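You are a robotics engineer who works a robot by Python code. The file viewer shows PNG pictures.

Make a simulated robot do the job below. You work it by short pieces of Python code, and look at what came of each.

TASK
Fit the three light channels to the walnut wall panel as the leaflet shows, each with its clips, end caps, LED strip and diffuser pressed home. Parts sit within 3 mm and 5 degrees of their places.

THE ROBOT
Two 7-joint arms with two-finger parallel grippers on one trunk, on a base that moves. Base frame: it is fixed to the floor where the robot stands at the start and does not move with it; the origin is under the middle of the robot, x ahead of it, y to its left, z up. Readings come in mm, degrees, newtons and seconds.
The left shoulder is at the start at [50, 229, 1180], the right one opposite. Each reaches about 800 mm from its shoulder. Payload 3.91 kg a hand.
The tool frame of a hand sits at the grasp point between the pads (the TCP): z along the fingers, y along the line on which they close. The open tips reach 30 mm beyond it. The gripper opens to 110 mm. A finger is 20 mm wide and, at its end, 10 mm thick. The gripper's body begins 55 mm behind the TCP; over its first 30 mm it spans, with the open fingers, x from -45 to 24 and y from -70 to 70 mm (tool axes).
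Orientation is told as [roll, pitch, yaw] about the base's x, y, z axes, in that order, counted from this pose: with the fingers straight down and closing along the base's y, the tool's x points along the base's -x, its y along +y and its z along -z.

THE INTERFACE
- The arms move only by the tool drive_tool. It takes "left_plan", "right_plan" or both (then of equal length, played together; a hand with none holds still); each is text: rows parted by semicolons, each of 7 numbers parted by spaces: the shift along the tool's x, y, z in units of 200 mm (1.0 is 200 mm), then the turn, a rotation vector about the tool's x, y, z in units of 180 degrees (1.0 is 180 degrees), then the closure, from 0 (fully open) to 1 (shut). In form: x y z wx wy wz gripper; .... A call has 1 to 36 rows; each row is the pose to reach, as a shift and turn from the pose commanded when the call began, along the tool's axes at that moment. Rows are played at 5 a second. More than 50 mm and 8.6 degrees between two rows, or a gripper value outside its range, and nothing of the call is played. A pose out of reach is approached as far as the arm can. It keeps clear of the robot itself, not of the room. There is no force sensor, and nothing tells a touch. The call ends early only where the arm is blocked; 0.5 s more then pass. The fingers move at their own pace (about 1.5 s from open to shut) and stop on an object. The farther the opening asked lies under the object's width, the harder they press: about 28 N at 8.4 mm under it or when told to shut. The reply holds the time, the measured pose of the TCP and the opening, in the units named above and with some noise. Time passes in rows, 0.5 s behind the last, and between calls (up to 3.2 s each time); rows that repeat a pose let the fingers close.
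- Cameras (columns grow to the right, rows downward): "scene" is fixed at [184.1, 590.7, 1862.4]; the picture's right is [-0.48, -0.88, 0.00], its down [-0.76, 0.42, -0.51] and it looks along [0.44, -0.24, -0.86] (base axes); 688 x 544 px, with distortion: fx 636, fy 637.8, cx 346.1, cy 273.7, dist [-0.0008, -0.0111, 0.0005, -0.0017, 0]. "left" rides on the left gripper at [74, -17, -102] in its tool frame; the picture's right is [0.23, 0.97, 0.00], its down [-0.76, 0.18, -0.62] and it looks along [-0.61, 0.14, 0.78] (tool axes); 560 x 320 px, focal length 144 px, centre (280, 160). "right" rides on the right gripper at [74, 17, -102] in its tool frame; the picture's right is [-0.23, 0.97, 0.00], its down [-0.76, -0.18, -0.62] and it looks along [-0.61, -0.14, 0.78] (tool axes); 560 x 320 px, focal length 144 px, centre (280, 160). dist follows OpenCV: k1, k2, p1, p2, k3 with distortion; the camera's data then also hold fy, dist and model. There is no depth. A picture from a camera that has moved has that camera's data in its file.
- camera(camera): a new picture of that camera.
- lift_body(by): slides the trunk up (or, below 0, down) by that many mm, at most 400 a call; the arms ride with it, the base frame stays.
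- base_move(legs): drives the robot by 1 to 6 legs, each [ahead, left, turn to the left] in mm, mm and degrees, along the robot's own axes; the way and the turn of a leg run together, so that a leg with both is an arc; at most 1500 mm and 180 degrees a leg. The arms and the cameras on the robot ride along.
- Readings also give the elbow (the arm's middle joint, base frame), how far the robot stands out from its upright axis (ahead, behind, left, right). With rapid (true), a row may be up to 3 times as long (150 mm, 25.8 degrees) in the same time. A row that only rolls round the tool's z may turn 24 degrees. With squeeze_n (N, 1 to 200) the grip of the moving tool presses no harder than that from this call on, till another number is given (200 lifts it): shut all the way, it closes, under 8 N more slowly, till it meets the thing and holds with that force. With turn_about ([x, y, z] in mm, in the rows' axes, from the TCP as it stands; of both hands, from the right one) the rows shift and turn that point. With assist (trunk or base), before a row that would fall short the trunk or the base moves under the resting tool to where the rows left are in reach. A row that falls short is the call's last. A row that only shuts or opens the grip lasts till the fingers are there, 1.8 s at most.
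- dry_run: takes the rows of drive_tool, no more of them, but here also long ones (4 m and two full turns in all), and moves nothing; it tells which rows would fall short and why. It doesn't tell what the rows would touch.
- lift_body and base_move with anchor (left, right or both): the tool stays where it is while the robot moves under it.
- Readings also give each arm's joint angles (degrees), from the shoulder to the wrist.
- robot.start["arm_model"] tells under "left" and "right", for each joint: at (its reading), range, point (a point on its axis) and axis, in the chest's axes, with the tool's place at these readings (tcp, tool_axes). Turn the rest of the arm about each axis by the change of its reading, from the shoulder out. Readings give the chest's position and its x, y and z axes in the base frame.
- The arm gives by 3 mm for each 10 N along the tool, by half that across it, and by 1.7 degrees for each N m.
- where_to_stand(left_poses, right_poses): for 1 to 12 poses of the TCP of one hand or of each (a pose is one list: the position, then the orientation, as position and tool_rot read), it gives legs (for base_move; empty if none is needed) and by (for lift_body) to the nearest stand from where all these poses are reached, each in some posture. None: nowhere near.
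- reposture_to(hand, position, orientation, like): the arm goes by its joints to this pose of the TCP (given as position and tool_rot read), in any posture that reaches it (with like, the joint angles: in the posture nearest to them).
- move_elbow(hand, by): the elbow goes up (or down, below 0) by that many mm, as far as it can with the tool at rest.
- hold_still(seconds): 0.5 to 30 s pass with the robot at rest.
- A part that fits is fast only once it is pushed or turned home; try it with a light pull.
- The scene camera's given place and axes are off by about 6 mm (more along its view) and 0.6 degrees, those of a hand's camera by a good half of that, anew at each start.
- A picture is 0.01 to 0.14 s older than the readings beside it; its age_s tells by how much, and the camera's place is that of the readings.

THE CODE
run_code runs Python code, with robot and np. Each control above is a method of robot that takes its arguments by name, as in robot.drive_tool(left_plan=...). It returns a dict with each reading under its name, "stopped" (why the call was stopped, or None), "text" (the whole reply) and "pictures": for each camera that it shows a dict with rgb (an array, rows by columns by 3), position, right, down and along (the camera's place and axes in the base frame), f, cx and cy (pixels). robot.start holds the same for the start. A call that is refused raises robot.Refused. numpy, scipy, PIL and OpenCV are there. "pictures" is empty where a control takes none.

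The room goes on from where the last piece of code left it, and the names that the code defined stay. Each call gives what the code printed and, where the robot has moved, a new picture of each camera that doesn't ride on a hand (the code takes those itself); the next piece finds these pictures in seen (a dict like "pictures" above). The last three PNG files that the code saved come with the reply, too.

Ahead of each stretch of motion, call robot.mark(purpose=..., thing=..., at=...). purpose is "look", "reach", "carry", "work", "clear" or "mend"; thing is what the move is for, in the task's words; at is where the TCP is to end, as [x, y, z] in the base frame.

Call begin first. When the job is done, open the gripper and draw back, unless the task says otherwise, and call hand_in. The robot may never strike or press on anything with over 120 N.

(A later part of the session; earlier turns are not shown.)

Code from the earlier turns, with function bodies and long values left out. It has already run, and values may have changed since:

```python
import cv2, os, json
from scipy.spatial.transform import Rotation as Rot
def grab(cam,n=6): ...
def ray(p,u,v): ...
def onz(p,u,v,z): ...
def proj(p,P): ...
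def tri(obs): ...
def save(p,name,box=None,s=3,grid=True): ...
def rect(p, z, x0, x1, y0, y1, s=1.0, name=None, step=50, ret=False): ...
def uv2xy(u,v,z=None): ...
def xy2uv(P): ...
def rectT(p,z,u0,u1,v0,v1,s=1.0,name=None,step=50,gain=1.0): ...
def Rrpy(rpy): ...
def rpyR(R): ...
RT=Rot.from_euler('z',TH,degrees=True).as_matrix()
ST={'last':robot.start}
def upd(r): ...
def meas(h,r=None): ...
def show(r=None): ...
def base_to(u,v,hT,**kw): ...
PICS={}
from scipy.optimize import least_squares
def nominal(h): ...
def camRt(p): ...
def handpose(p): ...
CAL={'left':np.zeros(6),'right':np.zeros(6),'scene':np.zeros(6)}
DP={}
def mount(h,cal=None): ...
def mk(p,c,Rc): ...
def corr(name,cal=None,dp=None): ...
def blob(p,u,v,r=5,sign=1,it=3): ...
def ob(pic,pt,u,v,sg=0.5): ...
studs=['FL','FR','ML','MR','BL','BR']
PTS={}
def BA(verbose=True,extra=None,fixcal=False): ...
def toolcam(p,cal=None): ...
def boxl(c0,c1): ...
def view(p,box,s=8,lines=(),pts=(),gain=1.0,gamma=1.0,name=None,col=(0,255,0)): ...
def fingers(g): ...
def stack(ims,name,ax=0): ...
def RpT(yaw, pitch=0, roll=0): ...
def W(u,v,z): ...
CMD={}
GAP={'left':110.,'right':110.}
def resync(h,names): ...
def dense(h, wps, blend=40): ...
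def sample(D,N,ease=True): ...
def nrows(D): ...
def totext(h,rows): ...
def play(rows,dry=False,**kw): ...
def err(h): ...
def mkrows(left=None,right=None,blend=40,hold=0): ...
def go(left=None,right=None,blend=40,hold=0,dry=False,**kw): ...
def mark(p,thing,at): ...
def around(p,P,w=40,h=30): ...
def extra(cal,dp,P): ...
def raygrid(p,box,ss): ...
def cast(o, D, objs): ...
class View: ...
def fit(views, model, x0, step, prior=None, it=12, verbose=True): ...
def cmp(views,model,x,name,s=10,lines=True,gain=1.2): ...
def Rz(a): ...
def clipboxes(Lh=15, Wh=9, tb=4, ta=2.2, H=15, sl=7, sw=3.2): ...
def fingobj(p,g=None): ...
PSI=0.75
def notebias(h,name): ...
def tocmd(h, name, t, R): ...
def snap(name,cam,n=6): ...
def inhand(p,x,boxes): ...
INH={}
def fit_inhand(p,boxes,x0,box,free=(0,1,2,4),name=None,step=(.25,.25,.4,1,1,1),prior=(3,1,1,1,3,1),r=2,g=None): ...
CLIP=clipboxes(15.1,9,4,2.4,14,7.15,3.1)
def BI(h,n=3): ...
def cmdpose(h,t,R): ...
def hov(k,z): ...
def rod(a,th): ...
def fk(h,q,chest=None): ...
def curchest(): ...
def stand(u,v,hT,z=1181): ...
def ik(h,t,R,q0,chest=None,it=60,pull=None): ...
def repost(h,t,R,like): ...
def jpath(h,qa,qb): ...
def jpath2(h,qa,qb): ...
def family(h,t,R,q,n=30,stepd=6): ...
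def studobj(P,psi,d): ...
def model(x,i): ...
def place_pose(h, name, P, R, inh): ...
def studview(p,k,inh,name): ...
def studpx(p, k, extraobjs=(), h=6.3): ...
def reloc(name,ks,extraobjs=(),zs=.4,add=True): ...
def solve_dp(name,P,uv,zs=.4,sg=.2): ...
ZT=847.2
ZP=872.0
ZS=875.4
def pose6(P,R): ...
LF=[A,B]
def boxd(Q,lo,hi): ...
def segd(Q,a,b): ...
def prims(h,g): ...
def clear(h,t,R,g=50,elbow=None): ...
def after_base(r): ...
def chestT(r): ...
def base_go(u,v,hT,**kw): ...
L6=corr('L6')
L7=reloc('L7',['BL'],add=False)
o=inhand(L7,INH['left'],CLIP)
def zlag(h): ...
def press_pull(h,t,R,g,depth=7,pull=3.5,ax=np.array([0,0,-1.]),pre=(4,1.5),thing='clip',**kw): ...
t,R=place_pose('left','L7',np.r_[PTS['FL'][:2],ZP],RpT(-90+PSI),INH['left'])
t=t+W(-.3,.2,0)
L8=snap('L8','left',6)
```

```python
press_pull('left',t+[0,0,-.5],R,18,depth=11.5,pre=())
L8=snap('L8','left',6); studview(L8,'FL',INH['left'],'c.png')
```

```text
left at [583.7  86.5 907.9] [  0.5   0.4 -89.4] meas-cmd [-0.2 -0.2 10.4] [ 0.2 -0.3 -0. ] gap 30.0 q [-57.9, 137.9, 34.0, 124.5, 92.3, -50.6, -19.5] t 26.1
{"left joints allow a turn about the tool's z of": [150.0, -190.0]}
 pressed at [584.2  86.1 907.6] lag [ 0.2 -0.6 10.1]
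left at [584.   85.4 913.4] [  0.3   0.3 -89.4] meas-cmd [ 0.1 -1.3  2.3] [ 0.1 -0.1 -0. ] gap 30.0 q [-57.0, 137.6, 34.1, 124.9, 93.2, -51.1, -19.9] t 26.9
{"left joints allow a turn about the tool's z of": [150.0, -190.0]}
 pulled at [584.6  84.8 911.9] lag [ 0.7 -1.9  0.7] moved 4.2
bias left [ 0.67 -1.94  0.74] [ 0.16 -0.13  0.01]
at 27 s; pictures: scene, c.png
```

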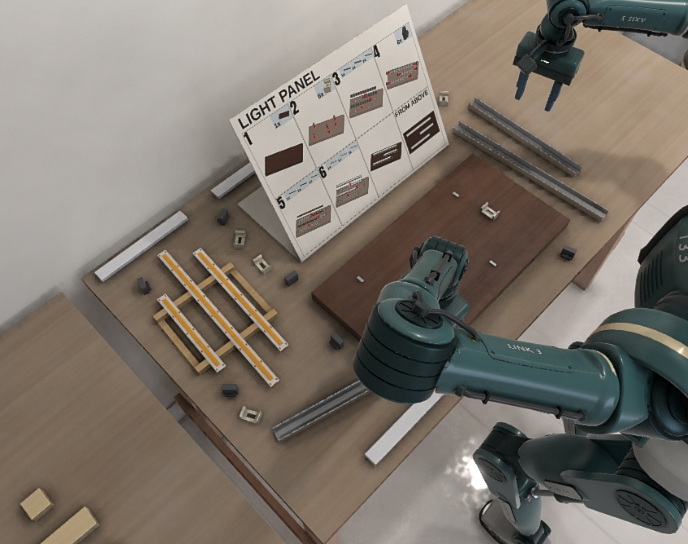

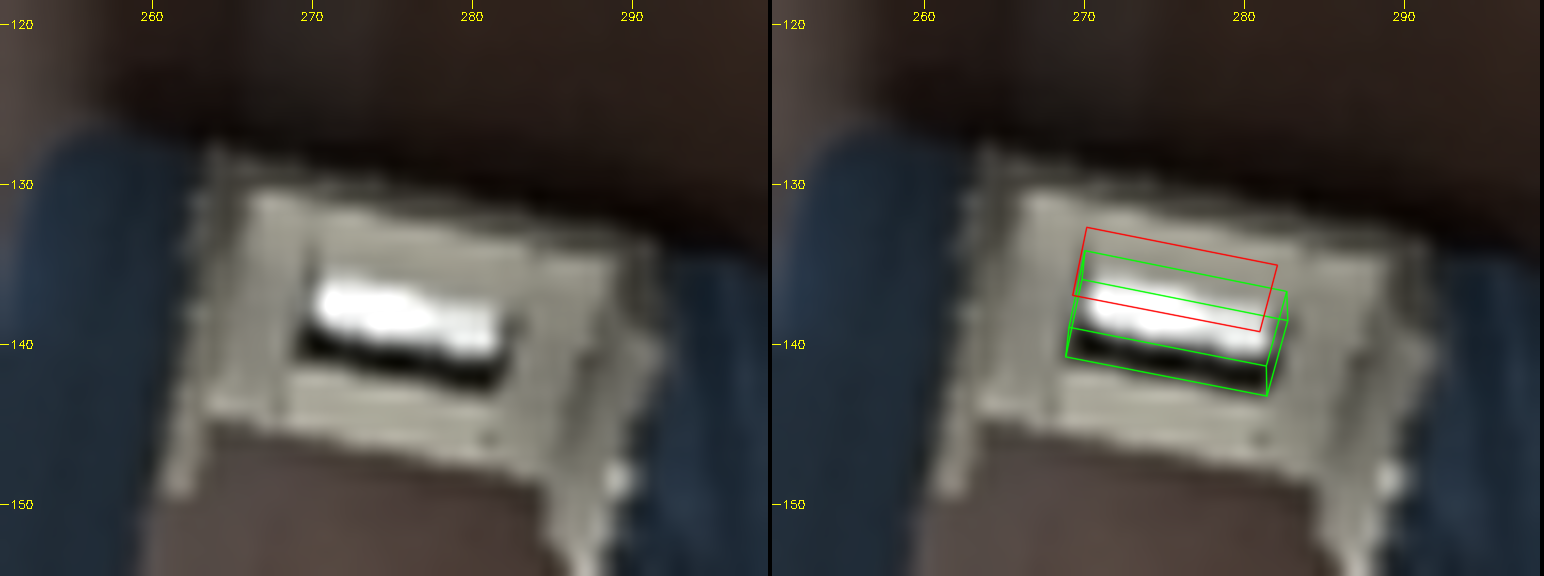

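```python
S4=snap('S4','scene',12); S0c=corr('S0')
d=np.clip(128+4*(S4['rgb']-PICS['S3']['rgb']),0,255)
save(d,'a.png',(290,130,620,410),4)
L8=corr('L8');L7=corr('L7')
stack([view(p,(150,0,560,190),4,pts=[PTS[k] for k in('BL','pFL','pBL','d1','d2','FL')],gamma=.8) for p in(L7,L8)],'c.png')
```

```text
at 27 s; pictures: a.png, c.png
```

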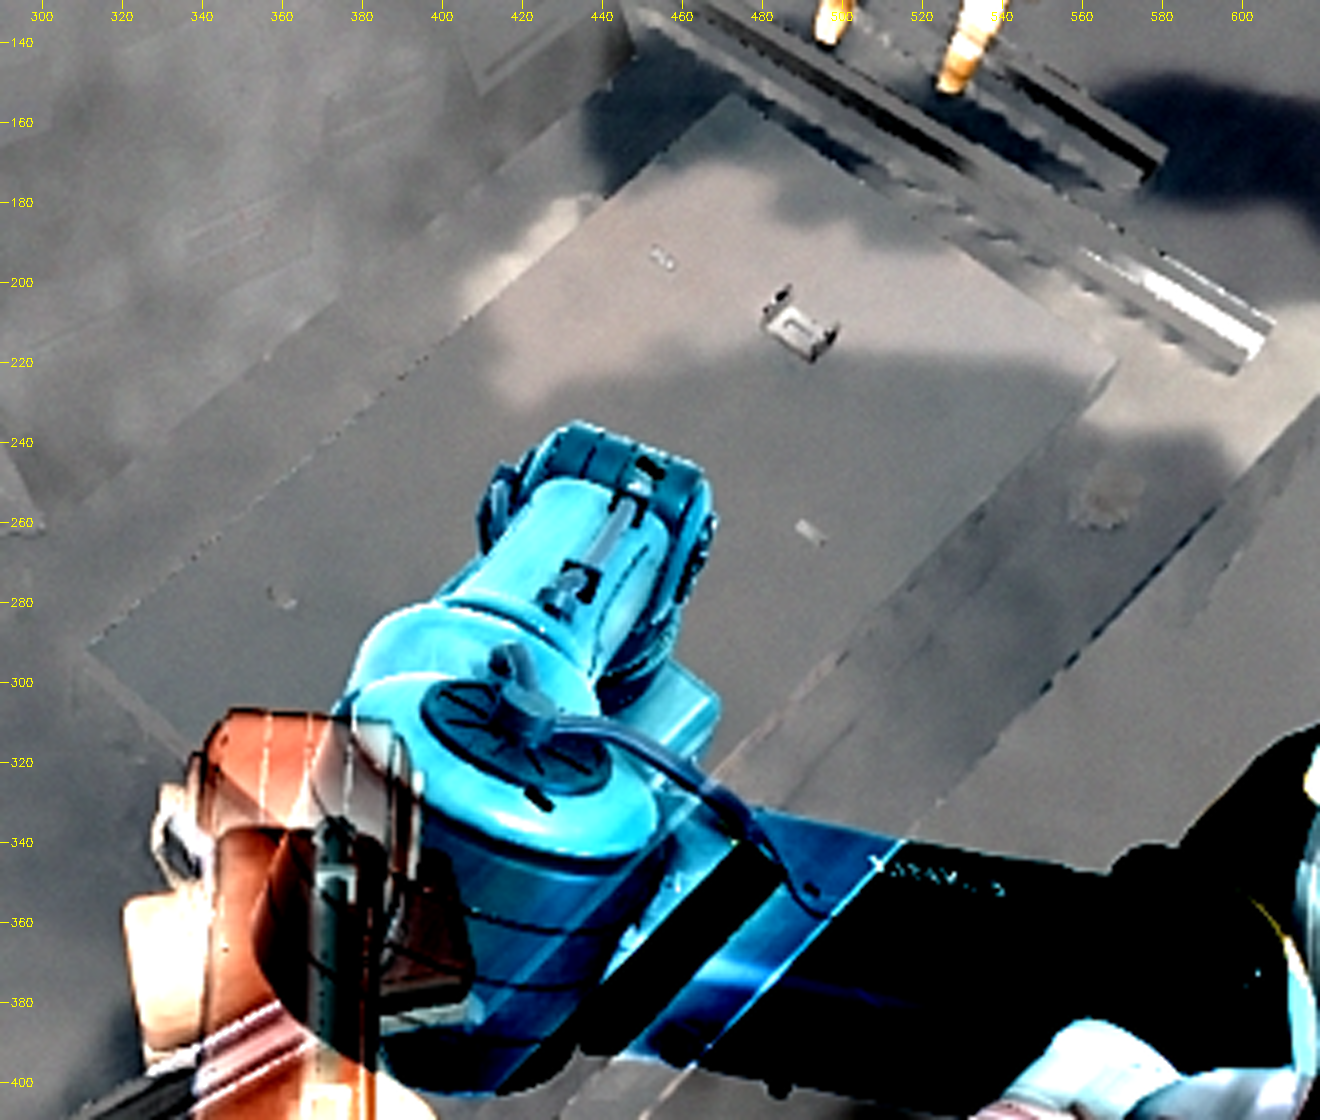

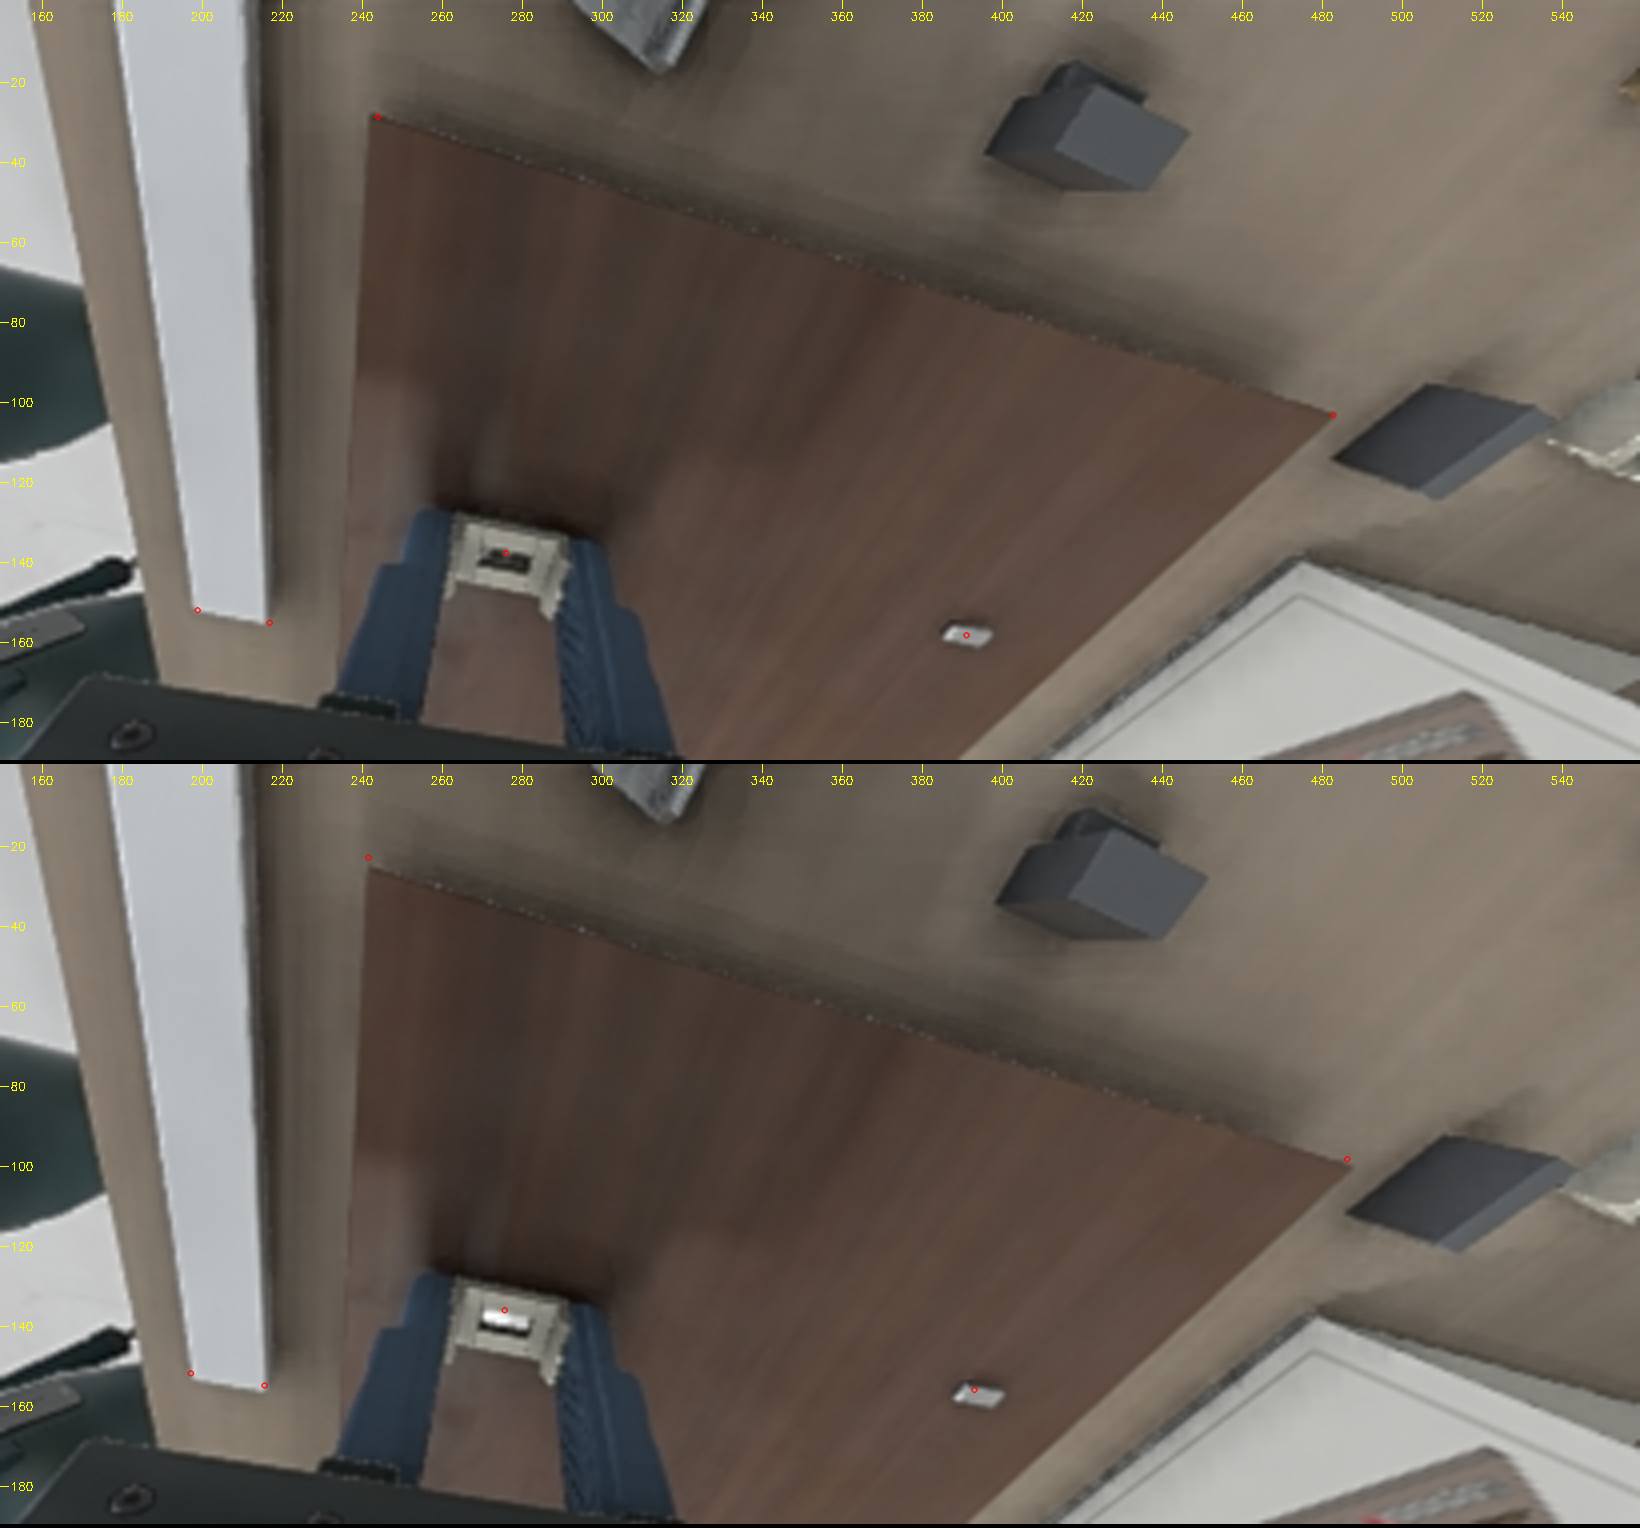

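```python
def gmask(p):
    # pixels covered by the own gripper
    m=np.zeros(p['rgb'].shape[:2],np.uint8); h=p['cam']
    poly={'left':[(170,165),(376,194),(395,230),(432,300),(432,320),(74,320),(76,290),(128,190),(140,165)],'right':[(150,203),(405,160),(440,175),(462,215),(560,300),(560,320),(66,320),(112,255)]}[h]
    cv2.fillPoly(m,[np.int32(poly)],1); tc=toolcam(p); g=p['state'][h+'_finger_gap']
    for lo,hi in prims(h,g)[0][:2]:
        cs=np.array([[x,y,z] for x in(lo[0],hi[0]) for y in(lo[1],hi[1]) for z in(lo[2],hi[2]+6)]); cv2.fillConvexPoly(m,cv2.convexHull(np.int32(proj(tc,cs))),1)
    return cv2.dilate(m,np.ones((13,13),np.uint8))
def depthpt(p,u,v):
    P=onz(p,u,v,ZP); q=xy2uv(P)
    if 541<q[0]<779 and -288<q[1]<170: return P
    o,d=ray(p,u,v); n=np.cross(LF[1]-LF[0],LF[3]-LF[0]); s=((LF[0]-o)@n)/(d@n); X=o+s*d; q=xy2uv(X)
    if s>0 and -288<q[1]<132 and ZT<q[2]<1108: return X
    P=onz(p,u,v,ZT+6); q=xy2uv(P)
    if d[2]<0 and 470<q[0]<1100 and -800<q[1]<440: return P
def track(a,b,extra_mask=None,setdp=True,verbose=True):
    # pose of picture b from picture a (nearby), static scene
    A=corr(a);B=corr(b); g=lambda p:np.clip(255*(p['rgb'].mean(2)/255)**.7,0,255).astype(np.uint8)
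    m=1-np.maximum(gmask(A),gmask(B)); m[:8]=0;m[:,:8]=0;m[:,-8:]=0
    if extra_mask is not None: m=m*(1-extra_mask)
    c=cv2.goodFeaturesToTrack(g(A),300,.01,6,mask=m.astype(np.uint8))[:,0]; P=[depthpt(A,*x) for x in c]; k=[i for i,x in enumerate(P) if x is not None]
    c=c[k];P=np.array([P[i] for i in k]); init=proj(B,P).astype(np.float32)
    n,st,e=cv2.calcOpticalFlowPyrLK(g(A),g(B),c,init.copy(),winSize=(11,11),maxLevel=1,flags=cv2.OPTFLOW_USE_INITIAL_FLOW,criteria=(3,50,.003)); ok=st[:,0]>0;P=P[ok];n=n[ok]
    d0=DP.get(b,np.zeros(6))
    s=least_squares(lambda d:np.r_[((proj(corr(b,None,d),P)-n)/.15).ravel(),d/[3,3,3,.3,.3,.3]],d0,loss='cauchy')
    if setdp: DP[b]=s.x
    ta,Ra=A['tool'];tb,Rb=corr(b,None,s.x)['tool']; d=xy2uv(tb-ta)
    if verbose: print(' track',a,'->',b,'n',len(P),'med',round(float(np.median(np.abs(s.fun[:-6])))*.15,2),'moved',np.round(d,2),'rot',np.round(xy2uv(np.degrees(Rot.from_matrix(Rb@Ra.T).as_rotvec())),2),'tool',np.round(xy2uv(tb),2),'tool-cmd',np.round(xy2uv(tb-PICS[b]['cmd'][0]),2))
    return d
track('L6','L7');track('L7','L8')
for a,b in(('R5','R6'),('R6','R7'),('R7','R8'),('R8','R9')): track(a,b)
L8=corr('L8');o=inhand(L8,INH['left'],CLIP); print('clip-stud',np.round(xy2uv(o[0]-PTS['FL']),2))
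studview(L8,'FL',INH['left'],'c.png')
```

```text
track L6 -> L7 n 96 med 0.21 moved [  0.49   2.77 -22.31] rot [0.1  0.06 0.46] tool [584.66  88.05 912.43] tool-cmd [ 0.72  0.62 -2.23]
 track L7 -> L8 n 98 med 0.07 moved [-0.96 -2.02 -2.63] rot [ 0.33 -0.36 -0.44] tool [583.7   86.03 909.8 ] tool-cmd [-0.26 -0.7  -1.34]
 track R5 -> R6 n 31 med 0.19 moved [  0.75  -0.84 -24.96] rot [-0.14  0.56 -0.  ] tool [ 663.06 -188.5   911.65] tool-cmd [ 1.76 -0.16 -0.09]
 track R6 -> R7 n 39 med 0.13 moved [-0.72  0.42 -2.86] rot [ 0.06 -0.47  0.04] tool [ 662.34 -188.08  908.79] tool-cmd [1.67 1.09 5.74]
 track R7 -> R8 n 37 med 0.05 moved [-0.07  0.08 -0.02] rot [-0.1  -0.08 -0.03] tool [ 662.27 -188.01  908.76] tool-cmd [1.3  0.17 9.72]
 track R8 -> R9 n 38 med 0.11 moved [ 0.3  -0.02 -0.04] rot [-0.13  0.36  0.01] tool [ 662.56 -188.02  908.72] tool-cmd [ 1.59  0.15 -3.63]
clip-stud [-0.27 -1.   -2.2 ]
at 27 s; pictures: c.png
```

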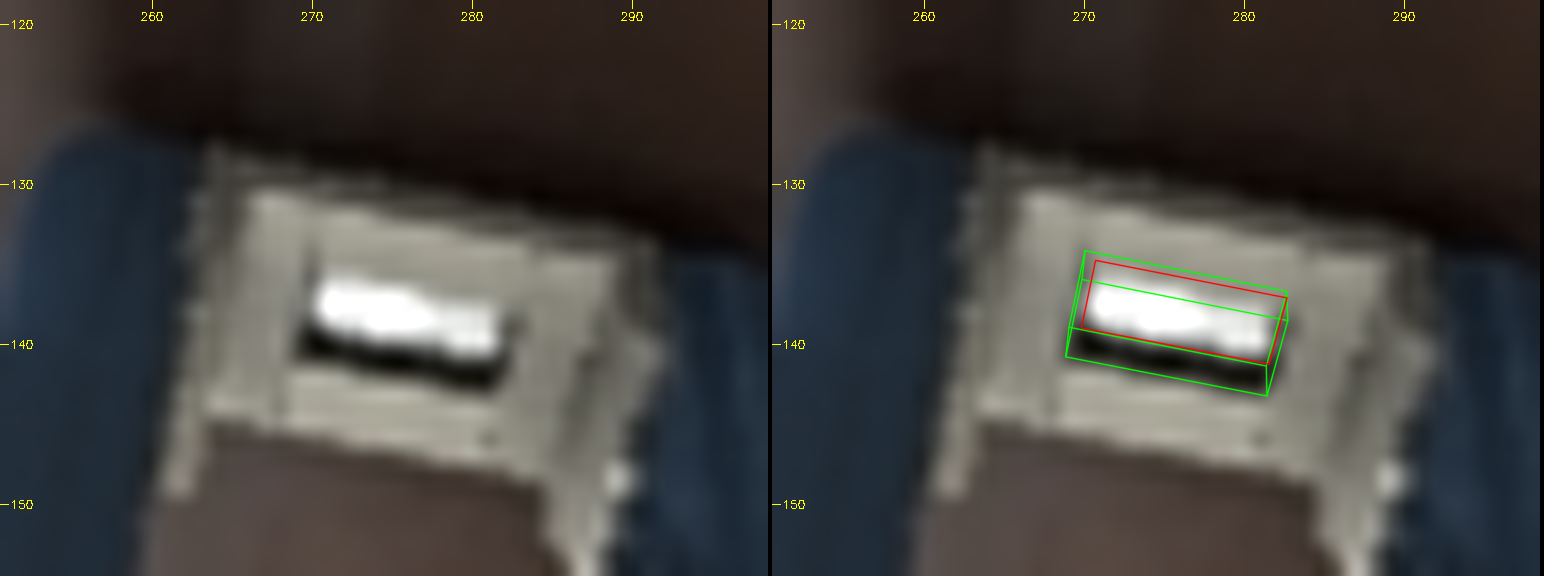

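```python
t,R=place_pose('left','L8',np.r_[PTS['FL'][:2],ZP],RpT(-90+PSI),INH['left']); t=t+W(0,.4,0)
print(xy2uv(t-CMD['left'][0]))
mark('mend','clip',t)
play({'left':[(t+[0,0,2],R,18),(t+[0,0,-1],R,18),(t+[0,0,-5],R,18),(t+[0,0,-9],R,18)]})
L9=snap('L9','left',8); track('L8','L9'); L9=corr('L9')
o=inhand(L9,INH['left'],CLIP); print('clip-stud',np.round(xy2uv(o[0]-PTS['FL']),2))
studview(L9,'FL',INH['left'],'c.png')
```

```text
[ 0.41868546  1.59929453 -1.30257174]
left at [583.7  86.8 908.2] [  0.2  -0.1 -89.4] meas-cmd [-0.7 -1.6  7.4] [ 0.  -0.3 -0.2] gap 30.0 q [-57.8, 137.5, 33.9, 124.3, 93.1, -50.4, -20.6] t 28.1
{"left joints allow a turn about the tool's z of": [150.0, -190.0]}
bias left [-0.14 -2.34  7.29] [-0.04 -0.24 -0.27]
 track L8 -> L9 n 102 med 0.08 moved [ 0.42  0.42 -3.49] rot [-0.42  0.15 -0.05] tool [584.11  86.46 906.31] tool-cmd [-0.26 -1.88  5.47]
clip-stud [ 0.05 -0.85 -5.68]
at 28 s; pictures: scene, c.png
```

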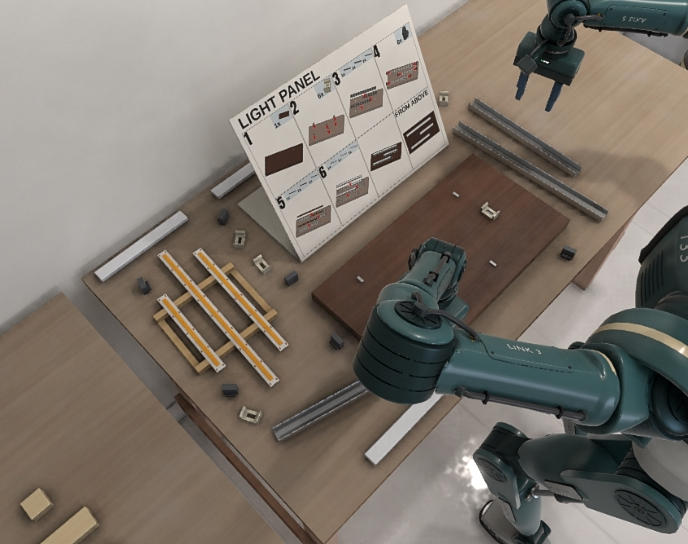

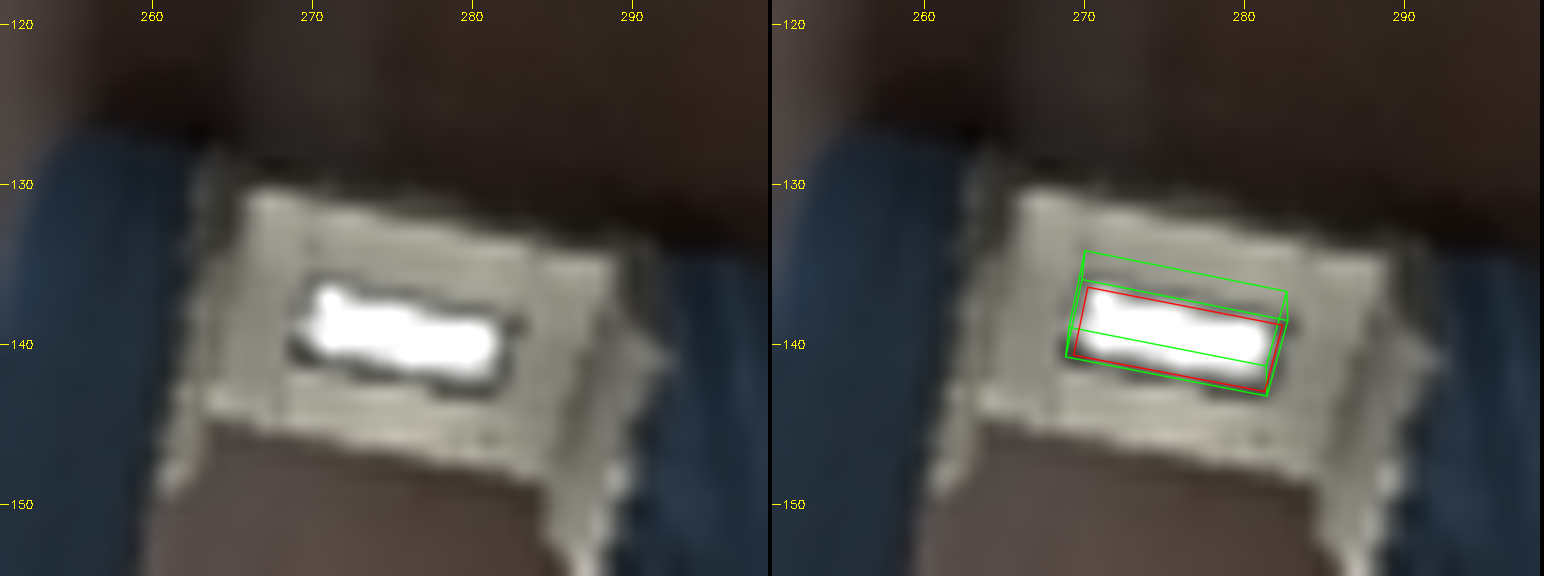

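```python
t,R=CMD['left']; t=t+W(0,-1,0)
mark('work','clip',t+[0,0,7])
play({'left':[(t+[0,0,6],R,18),(t+[0,0,10.3],R,18)]})
L10=snap('L10','left',8); track('L9','L10'); L10=corr('L10')
studview(L10,'FL',INH['left'],'c.png')
```

```text
left at [583.7  86.8 908.2] [  0.1  -0.2 -89.4] meas-cmd [-0.7 -0.6 -2.9] [-0.1 -0.2 -0.2] gap 30.0 q [-57.9, 136.7, 34.8, 124.8, 92.8, -51.4, -20.4] t 28.8
{"left joints allow a turn about the tool's z of": [150.0, -190.0]}
bias left [-0.19 -1.32 -2.97] [-0.12 -0.15 -0.26]
 track L9 -> L10 n 104 med 0.05 moved [0.01 0.11 0.07] rot [-0.06  0.07  0.01] tool [584.12  86.57 906.38] tool-cmd [-0.25 -0.77 -4.76]
at 29 s; pictures: scene, c.png
```

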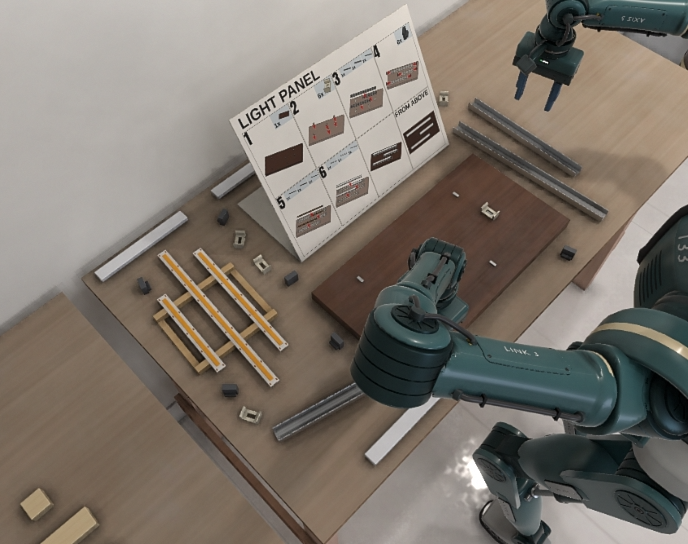

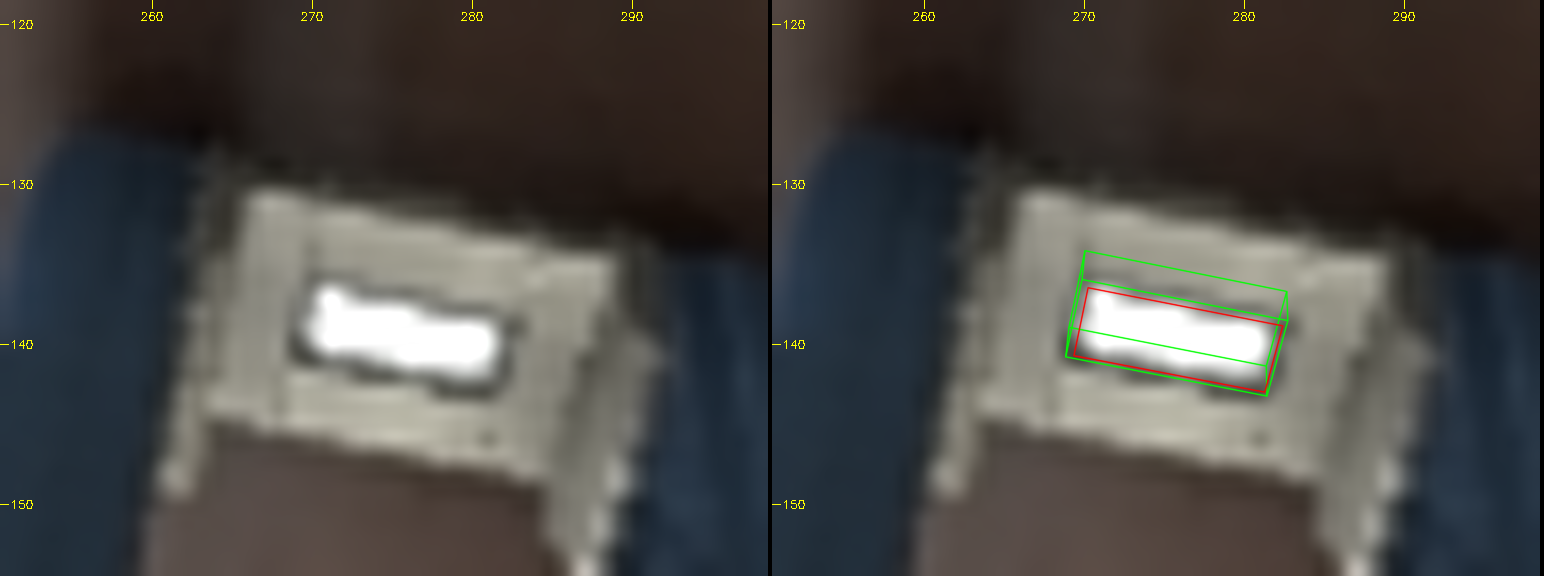

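```python
t,R=CMD['left']; t=t+W(0,-1.0,-1.0)
play({'left':[(t,R,18)]})
L11=snap('L11','left',8); track('L9','L11')
```

```text
left at [583.6  86.7 908.2] [  0.1   0.  -89.5] meas-cmd [-0.7  0.3 -1.9] [ 0.1 -0.2 -0.3] gap 30.0 q [-58.1, 136.9, 34.8, 124.7, 92.8, -51.4, -20.2] t 29.2
{"left joints allow a turn about the tool's z of": [150.0, -190.0]}
bias left [-0.22 -0.38 -1.98] [ 0.04 -0.15 -0.3 ]
 track L9 -> L11 n 102 med 0.11 moved [-0.05  0.13  0.09] rot [0.02 0.12 0.01] tool [584.06  86.58 906.4 ] tool-cmd [-0.31  0.25 -3.74]
at 29 s; pictures: scene
```

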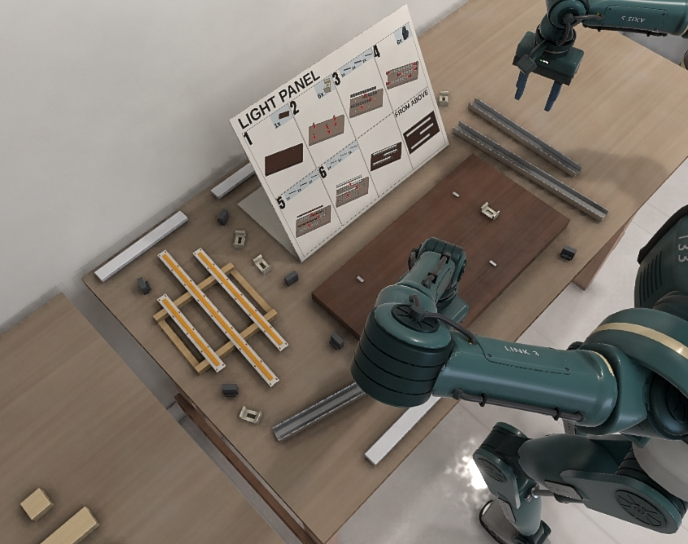

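```python
def release(h,t,R,gopen,wps,blend=40,other=None):
    g0=GAP[h]; CM=CMD[h]; rows=[(t,R,g0),(t,R,gopen)]
    CMD[h]=(t,R); GAP[h]=gopen; more=mkrows(**{h:wps},blend=blend)[h]; CMD[h]=CM; GAP[h]=g0
    return play({h:rows+more})
t,R=CMD['left']; t=t+W(0,0,-2.3)
mark('clear','clip',W(600,130,1010))
release('left',t,R,46,[(t+[0,0,45],R),(W(605,150,1005),RpT(-82),48)])
mark('reach','clip',W(686,392,882))
qa=np.array(ST['last']['left_joint angles']); done=False
print(np.round(jpath2('left',qa,ik('left',W(686,392,1000),RpT(-64),[70,70,-70,60,90,-85,-60])[0])))
```

```text
left at [ 604.2  151.  1005.7] [  0.1  -0.4 -82. ] meas-cmd [-0.8  1.   0.7] [-0.4 -0.2  0. ] gap 47.6 q [-39.6, 123.5, 33.3, 121.2, 107.0, -67.7, -33.7] t 31.0
{"left joints allow a turn about the tool's z of": [140.0, -220.0]}
[ 26. 134.   8.]
at 31 s; pictures: scene
```

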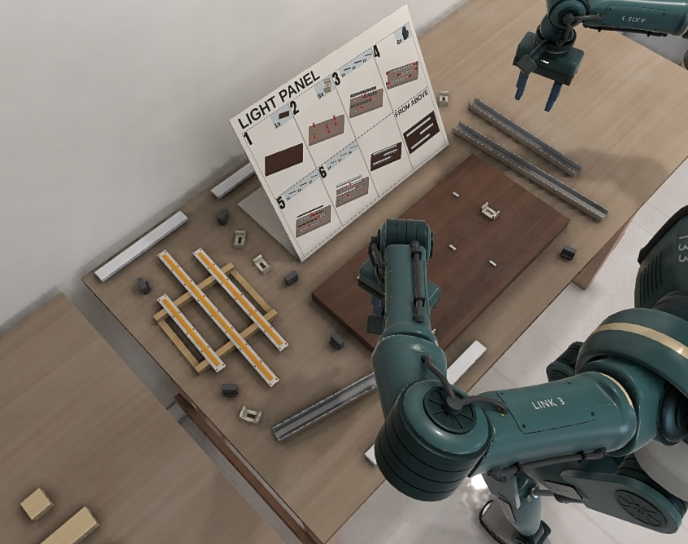

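```python
for (u,v,z) in((686,392,990),(686,392,950),(660,392,990),(640,392,1000),(620,392,1000),(686,392,1040)):
    f=family('left',W(u,v,z),RpT(-64),qa,n=45)
    qs=np.array([q for q,e in f]); 
    print((u,v,z),'same branch',len(f),np.round(qs[qs[:,1].argmin()]) if len(f) else None, (qs[:,0].min().round(),qs[:,0].max().round()) if len(f) else None)
    f=family('left',W(u,v,z),RpT(-64),[70,70,-70,60,90,-85,-60],n=45); qs=np.array([q for q,e in f]); print('      other',np.round(qs[qs[:,1].argmax()]),qs[:,0].min().round(),qs[:,0].max().round())
```

```text
(686, 392, 990) same branch 20 [-66. 109.  58.  75. 100. -83. -62.] (np.float64(-66.0), np.float64(-41.0))
      other [ 91.  73. -90.  75.  90. -91. -61.] 45.0 128.0
(686, 392, 950) same branch 18 [-66. 111.  49.  75. 104. -75. -63.] (np.float64(-66.0), np.float64(-47.0))
      other [ 86.  72. -90.  75.  90. -85. -62.] 38.0 123.0
(660, 392, 990) same branch 23 [-66. 104.  61.  82.  96. -85. -60.] (np.float64(-66.0), np.float64(-35.0))
      other [ 92.  78. -91.  82.  90. -91. -60.] 38.0 133.0
(640, 392, 1000) same branch 25 [-64.  99.  62.  87.  94. -89. -59.] (np.float64(-64.0), np.float64(-27.0))
      other [ 93.  81. -91.  87.  90. -92. -59.] 33.0 139.0
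(620, 392, 1000) same branch 28 [-64.  95.  64.  91.  92. -91. -58.] (np.float64(-64.0), np.float64(-20.0))
      other [ 93.  85. -90.  91.  90. -93. -58.] 25.0 144.0
(686, 392, 1040) same branch 53 [-64. 109.  65.  74.  98. -92. -62.] (np.float64(-64.0), np.float64(-35.0))
      other [ 96.  72. -88.  74.  90. -98. -62.] 60.0 135.0
at 31 s; pictures: none, as the robot has not moved
```

```python
for (u,v,z,ya),q0 in(((686,392,985,-64),[91,73,-90,75,90,-91,-61]),((686,392,985,-64),[120,65,-125,75,95,-75,-61]),((686,392,985,-64),[60,68,-55,75,90,-105,-61])):
    qb,e,P=ik('left',W(u,v,z),RpT(ya),q0); print(np.round(qb),np.round(jpath2('left',qa,qb)))
    try:
        repost('left',W(u,v,z),RpT(ya),qb); done=True; print('ok',z); break
    except robot.Refused as ex: print(z,ex)
show()
```

```text
[ 90.  73. -90.  75.  90. -90. -61.] [ 24. 134.   8.]
left at [686.  391.6 984.8] [ -0.1  -0.1 -63.8] meas-cmd [ 0.  -0.4 -0.2] [-0.1  0.   0.2] gap 47.6 q [86.7, 72.7, -85.5, 75.5, 88.7, -91.1, -61.1] t 35.7
None
ok 985
left uvz [686.  391.6 984.8] rpyT [ -0.1  -0.1 -63.8] gap 47.6 q [86.7, 72.7, -85.5, 75.5, 88.7, -91.1, -61.1] elb [ 384.  386. 1171.]
right uvz [ 739.2 -395.3 1000.2] rpyT [  0.2   0.2 -75. ] gap 50.8 q [89.9, 47.5, -87.2, 88.4, -90.0, 92.5, -64.0] elb [ 498. -578. 1178.]
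t 35.7 stopped None base [254.4, -65.5, 15.9] chest [ 224.6 -133.6 1174.2] out [574.0, 295.0, 609.0, 508.0]
at 36 s; pictures: scene
```

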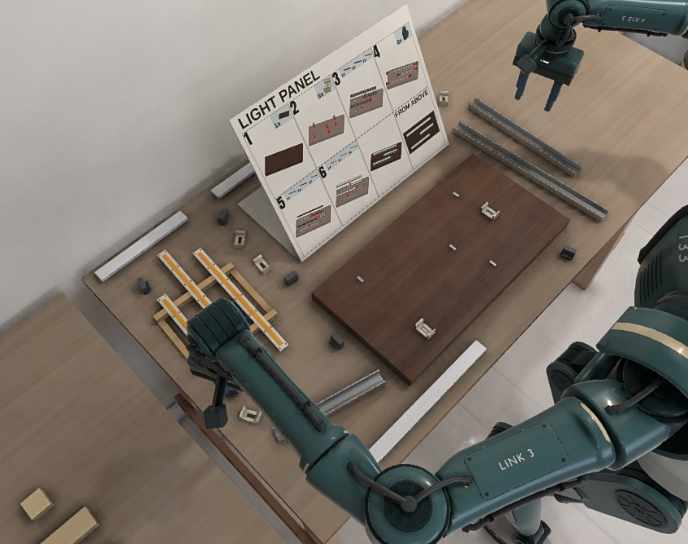

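```python
L12=snap('L12','left',8); S5=snap('S5','scene',12)
def locate(boxes,u,v,yaw,names,z=None,name=None,w=(24,20),r=3,s=8,step=(.3,.3,1),excl=()):
    z=ZT if z is None else z
    m=lambda x,i:[(W(x[0],x[1],z),RT@Rz(x[2]),boxes)]
    vs=[]
    for n in names:
        p=corr(n); o=m([u,v,yaw],0)[0]; cs=np.array([o[0]+o[1]@np.array([a,b,c]) for lo,hi,_ in boxes for a in(lo[0],hi[0]) for b in(lo[1],hi[1]) for c in(lo[2],hi[2])]); q=proj(p,cs)
        vs.append(View(p,(*(q.min(0)-7),*(q.max(0)+8)),4))
    x=[u,v,yaw]
    for rep in range(2):
        for i,vv in enumerate(vs):
            vv.focus(m(x,i),r)
            if vv.p['cam']!='scene':
                b=vv.box; vv.w*=1-gmask(vv.p)[b[1]:b[3],b[0]:b[2]]
        x=fit(vs,m,x,step,verbose=rep==1)
    if name: cmp(vs,m,x,name,s)
    return x
cb=locate(CLIP,686,392,-64,['L12'],name='a.png'); locate(CLIP,686,392,-64,['S0'])
cd=locate(CLIP,890,190.5,86,['S0'],name='b.png'); ce=locate(CLIP,964,184,48,['S0']); cf=locate(CLIP,935,-378,37,['S0']); locate(CLIP,935,-378,37,['R10'])
save(L12,'l.png',(0,0,560,220),3)
```

```text
bias left [ 0.59 -0.66 -0.36] [-0.12  0.06  0.2 ]
fit [688.38 392.81 -62.9 ] rms 9.80 it 0
fit [686.31 392.04 -61.28] rms 9.88 it 0
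fit [891.83 189.64  84.99] rms 8.73 it 1
fit [964.48 184.04  41.94] rms 6.52 it 0
fit [ 935.05 -377.97   41.42] rms 13.71 it 1
fit [ 934.72 -378.64   40.48] rms 8.24 it 0
at 36 s; pictures: a.png, b.png, l.png
```

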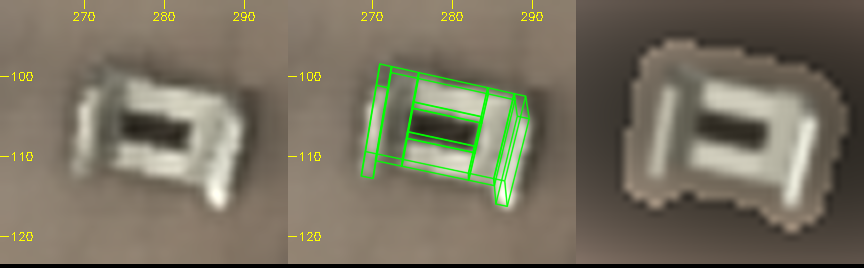

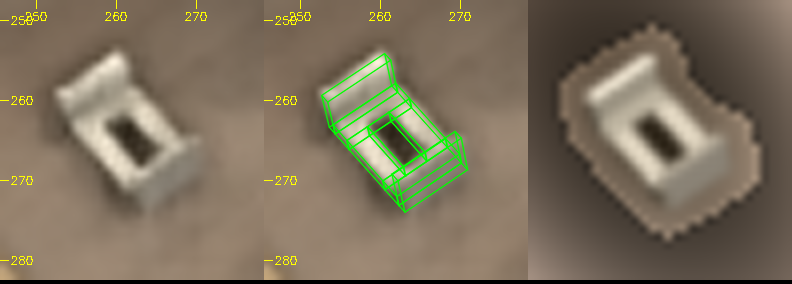

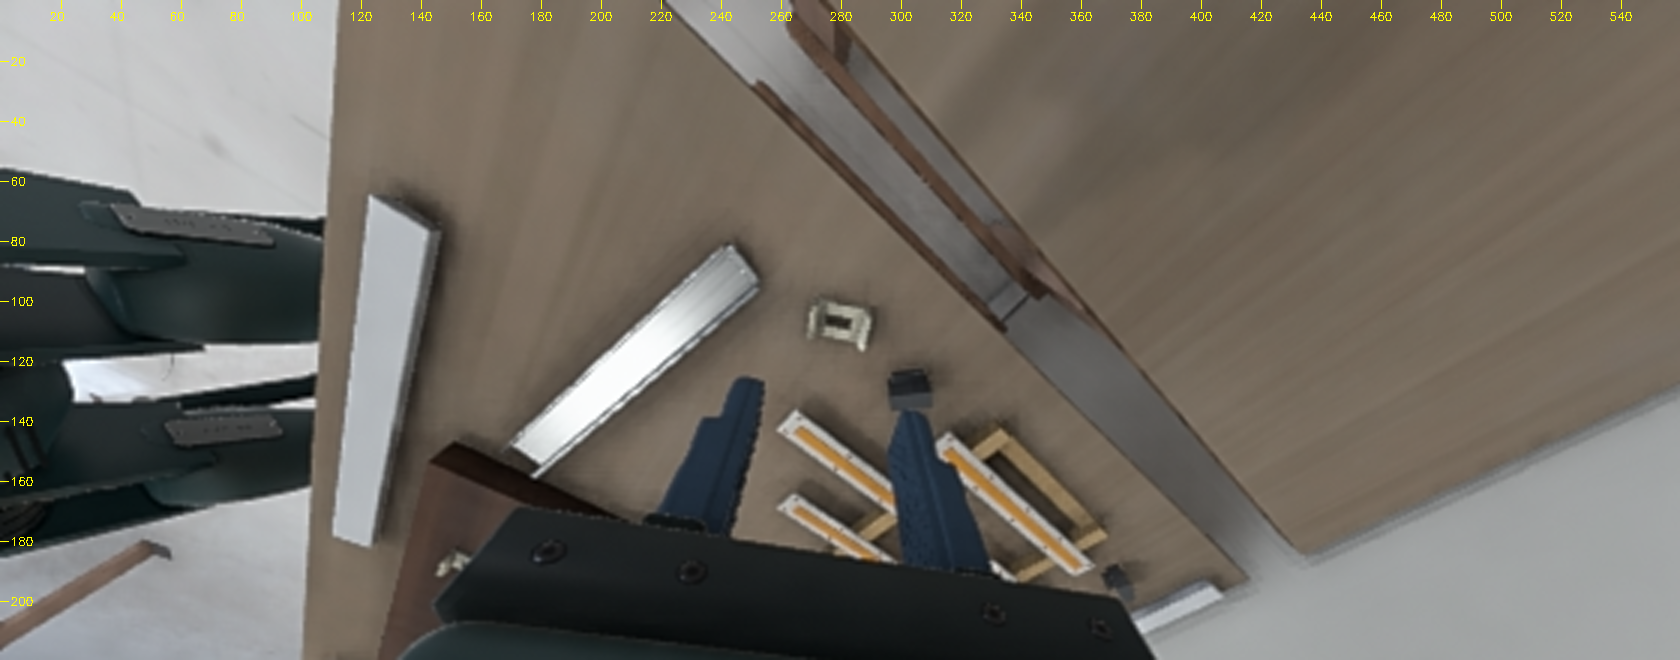

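```python
def grasp(h,name,P,R,gopen,gclose,thing,above=22,via=(),speed=14):
    t,Rc=tocmd(h,name,P,R); mark('reach',thing,P)
    rows=mkrows(**{h:list(via)+[(t+[0,0,above],Rc,gopen,40),(t,Rc,gopen,speed)]},blend=10)
    rows[h]+=[(t,Rc,gclose)]
    return play(rows)
grasp('left','L12',W(687.8,392.6,882.5),RpT(-62.3),44,18,'clip')
L13=snap('L13','left',8)
zt=L13['tool'][0][2]-846.7; print('z_tool',zt)
INH['left']=fit_inhand(L13,CLIP,[-1.5,-.3,zt,0,0,0],(250,115,305,165),free=(0,1),name='a.png')
if abs(ST['last']['left_finger_gap']-30)<1:
    mark('carry','clip',hov('FR',908))
    tl,Rl=cmdpose('left',hov('FR',938),RpT(-90+PSI))
    wl=[(CMD['left'][0]+[0,0,75],RpT(-64)),(tl+[0,0,22],RpT(-87)),(tl,Rl,None,20)]
    r=go(wl,dry=True)
    if r['text'].startswith('every'):
        go(wl); L14=snap('L14','left',8); save(L14,'l.png',(0,0,560,220),3)
```

```text
left at [687.4 392.5 882.6] [  0.3   0.2 -62.5] meas-cmd [ 0.2 -0.8 -0.3] [ 0.2 -0.1  0. ] gap 30.2 q [74.2, 70.0, -87.4, 71.7, 88.4, -76.5, -60.8] t 37.7
{"left joints allow a turn about the tool's z of": [110.0, -230.0]}
bias left [ 0.79 -0.68 -1.07] [ 0.23 -0.1   0.02]
z_tool 35.09386402990822
fit [-0.71 -0.55] rms 9.05 it 3
every row is in reach
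left at [ 584.7 -105.   938.2] [ -0.1   0.  -89.4] meas-cmd [-0.1 -1.5 -0.5] [-0.   0.1 -0.1] gap 30.2 q [82.3, 22.1, -91.0, 112.2, 82.0, -89.2, 0.8] t 41.1
{"left joints allow a turn about the tool's z of": [170.0, -180.0]}
bias left [-0.07 -1.52 -0.61] [ 0.04  0.09 -0.13]
at 41 s; pictures: scene, a.png, l.png
```

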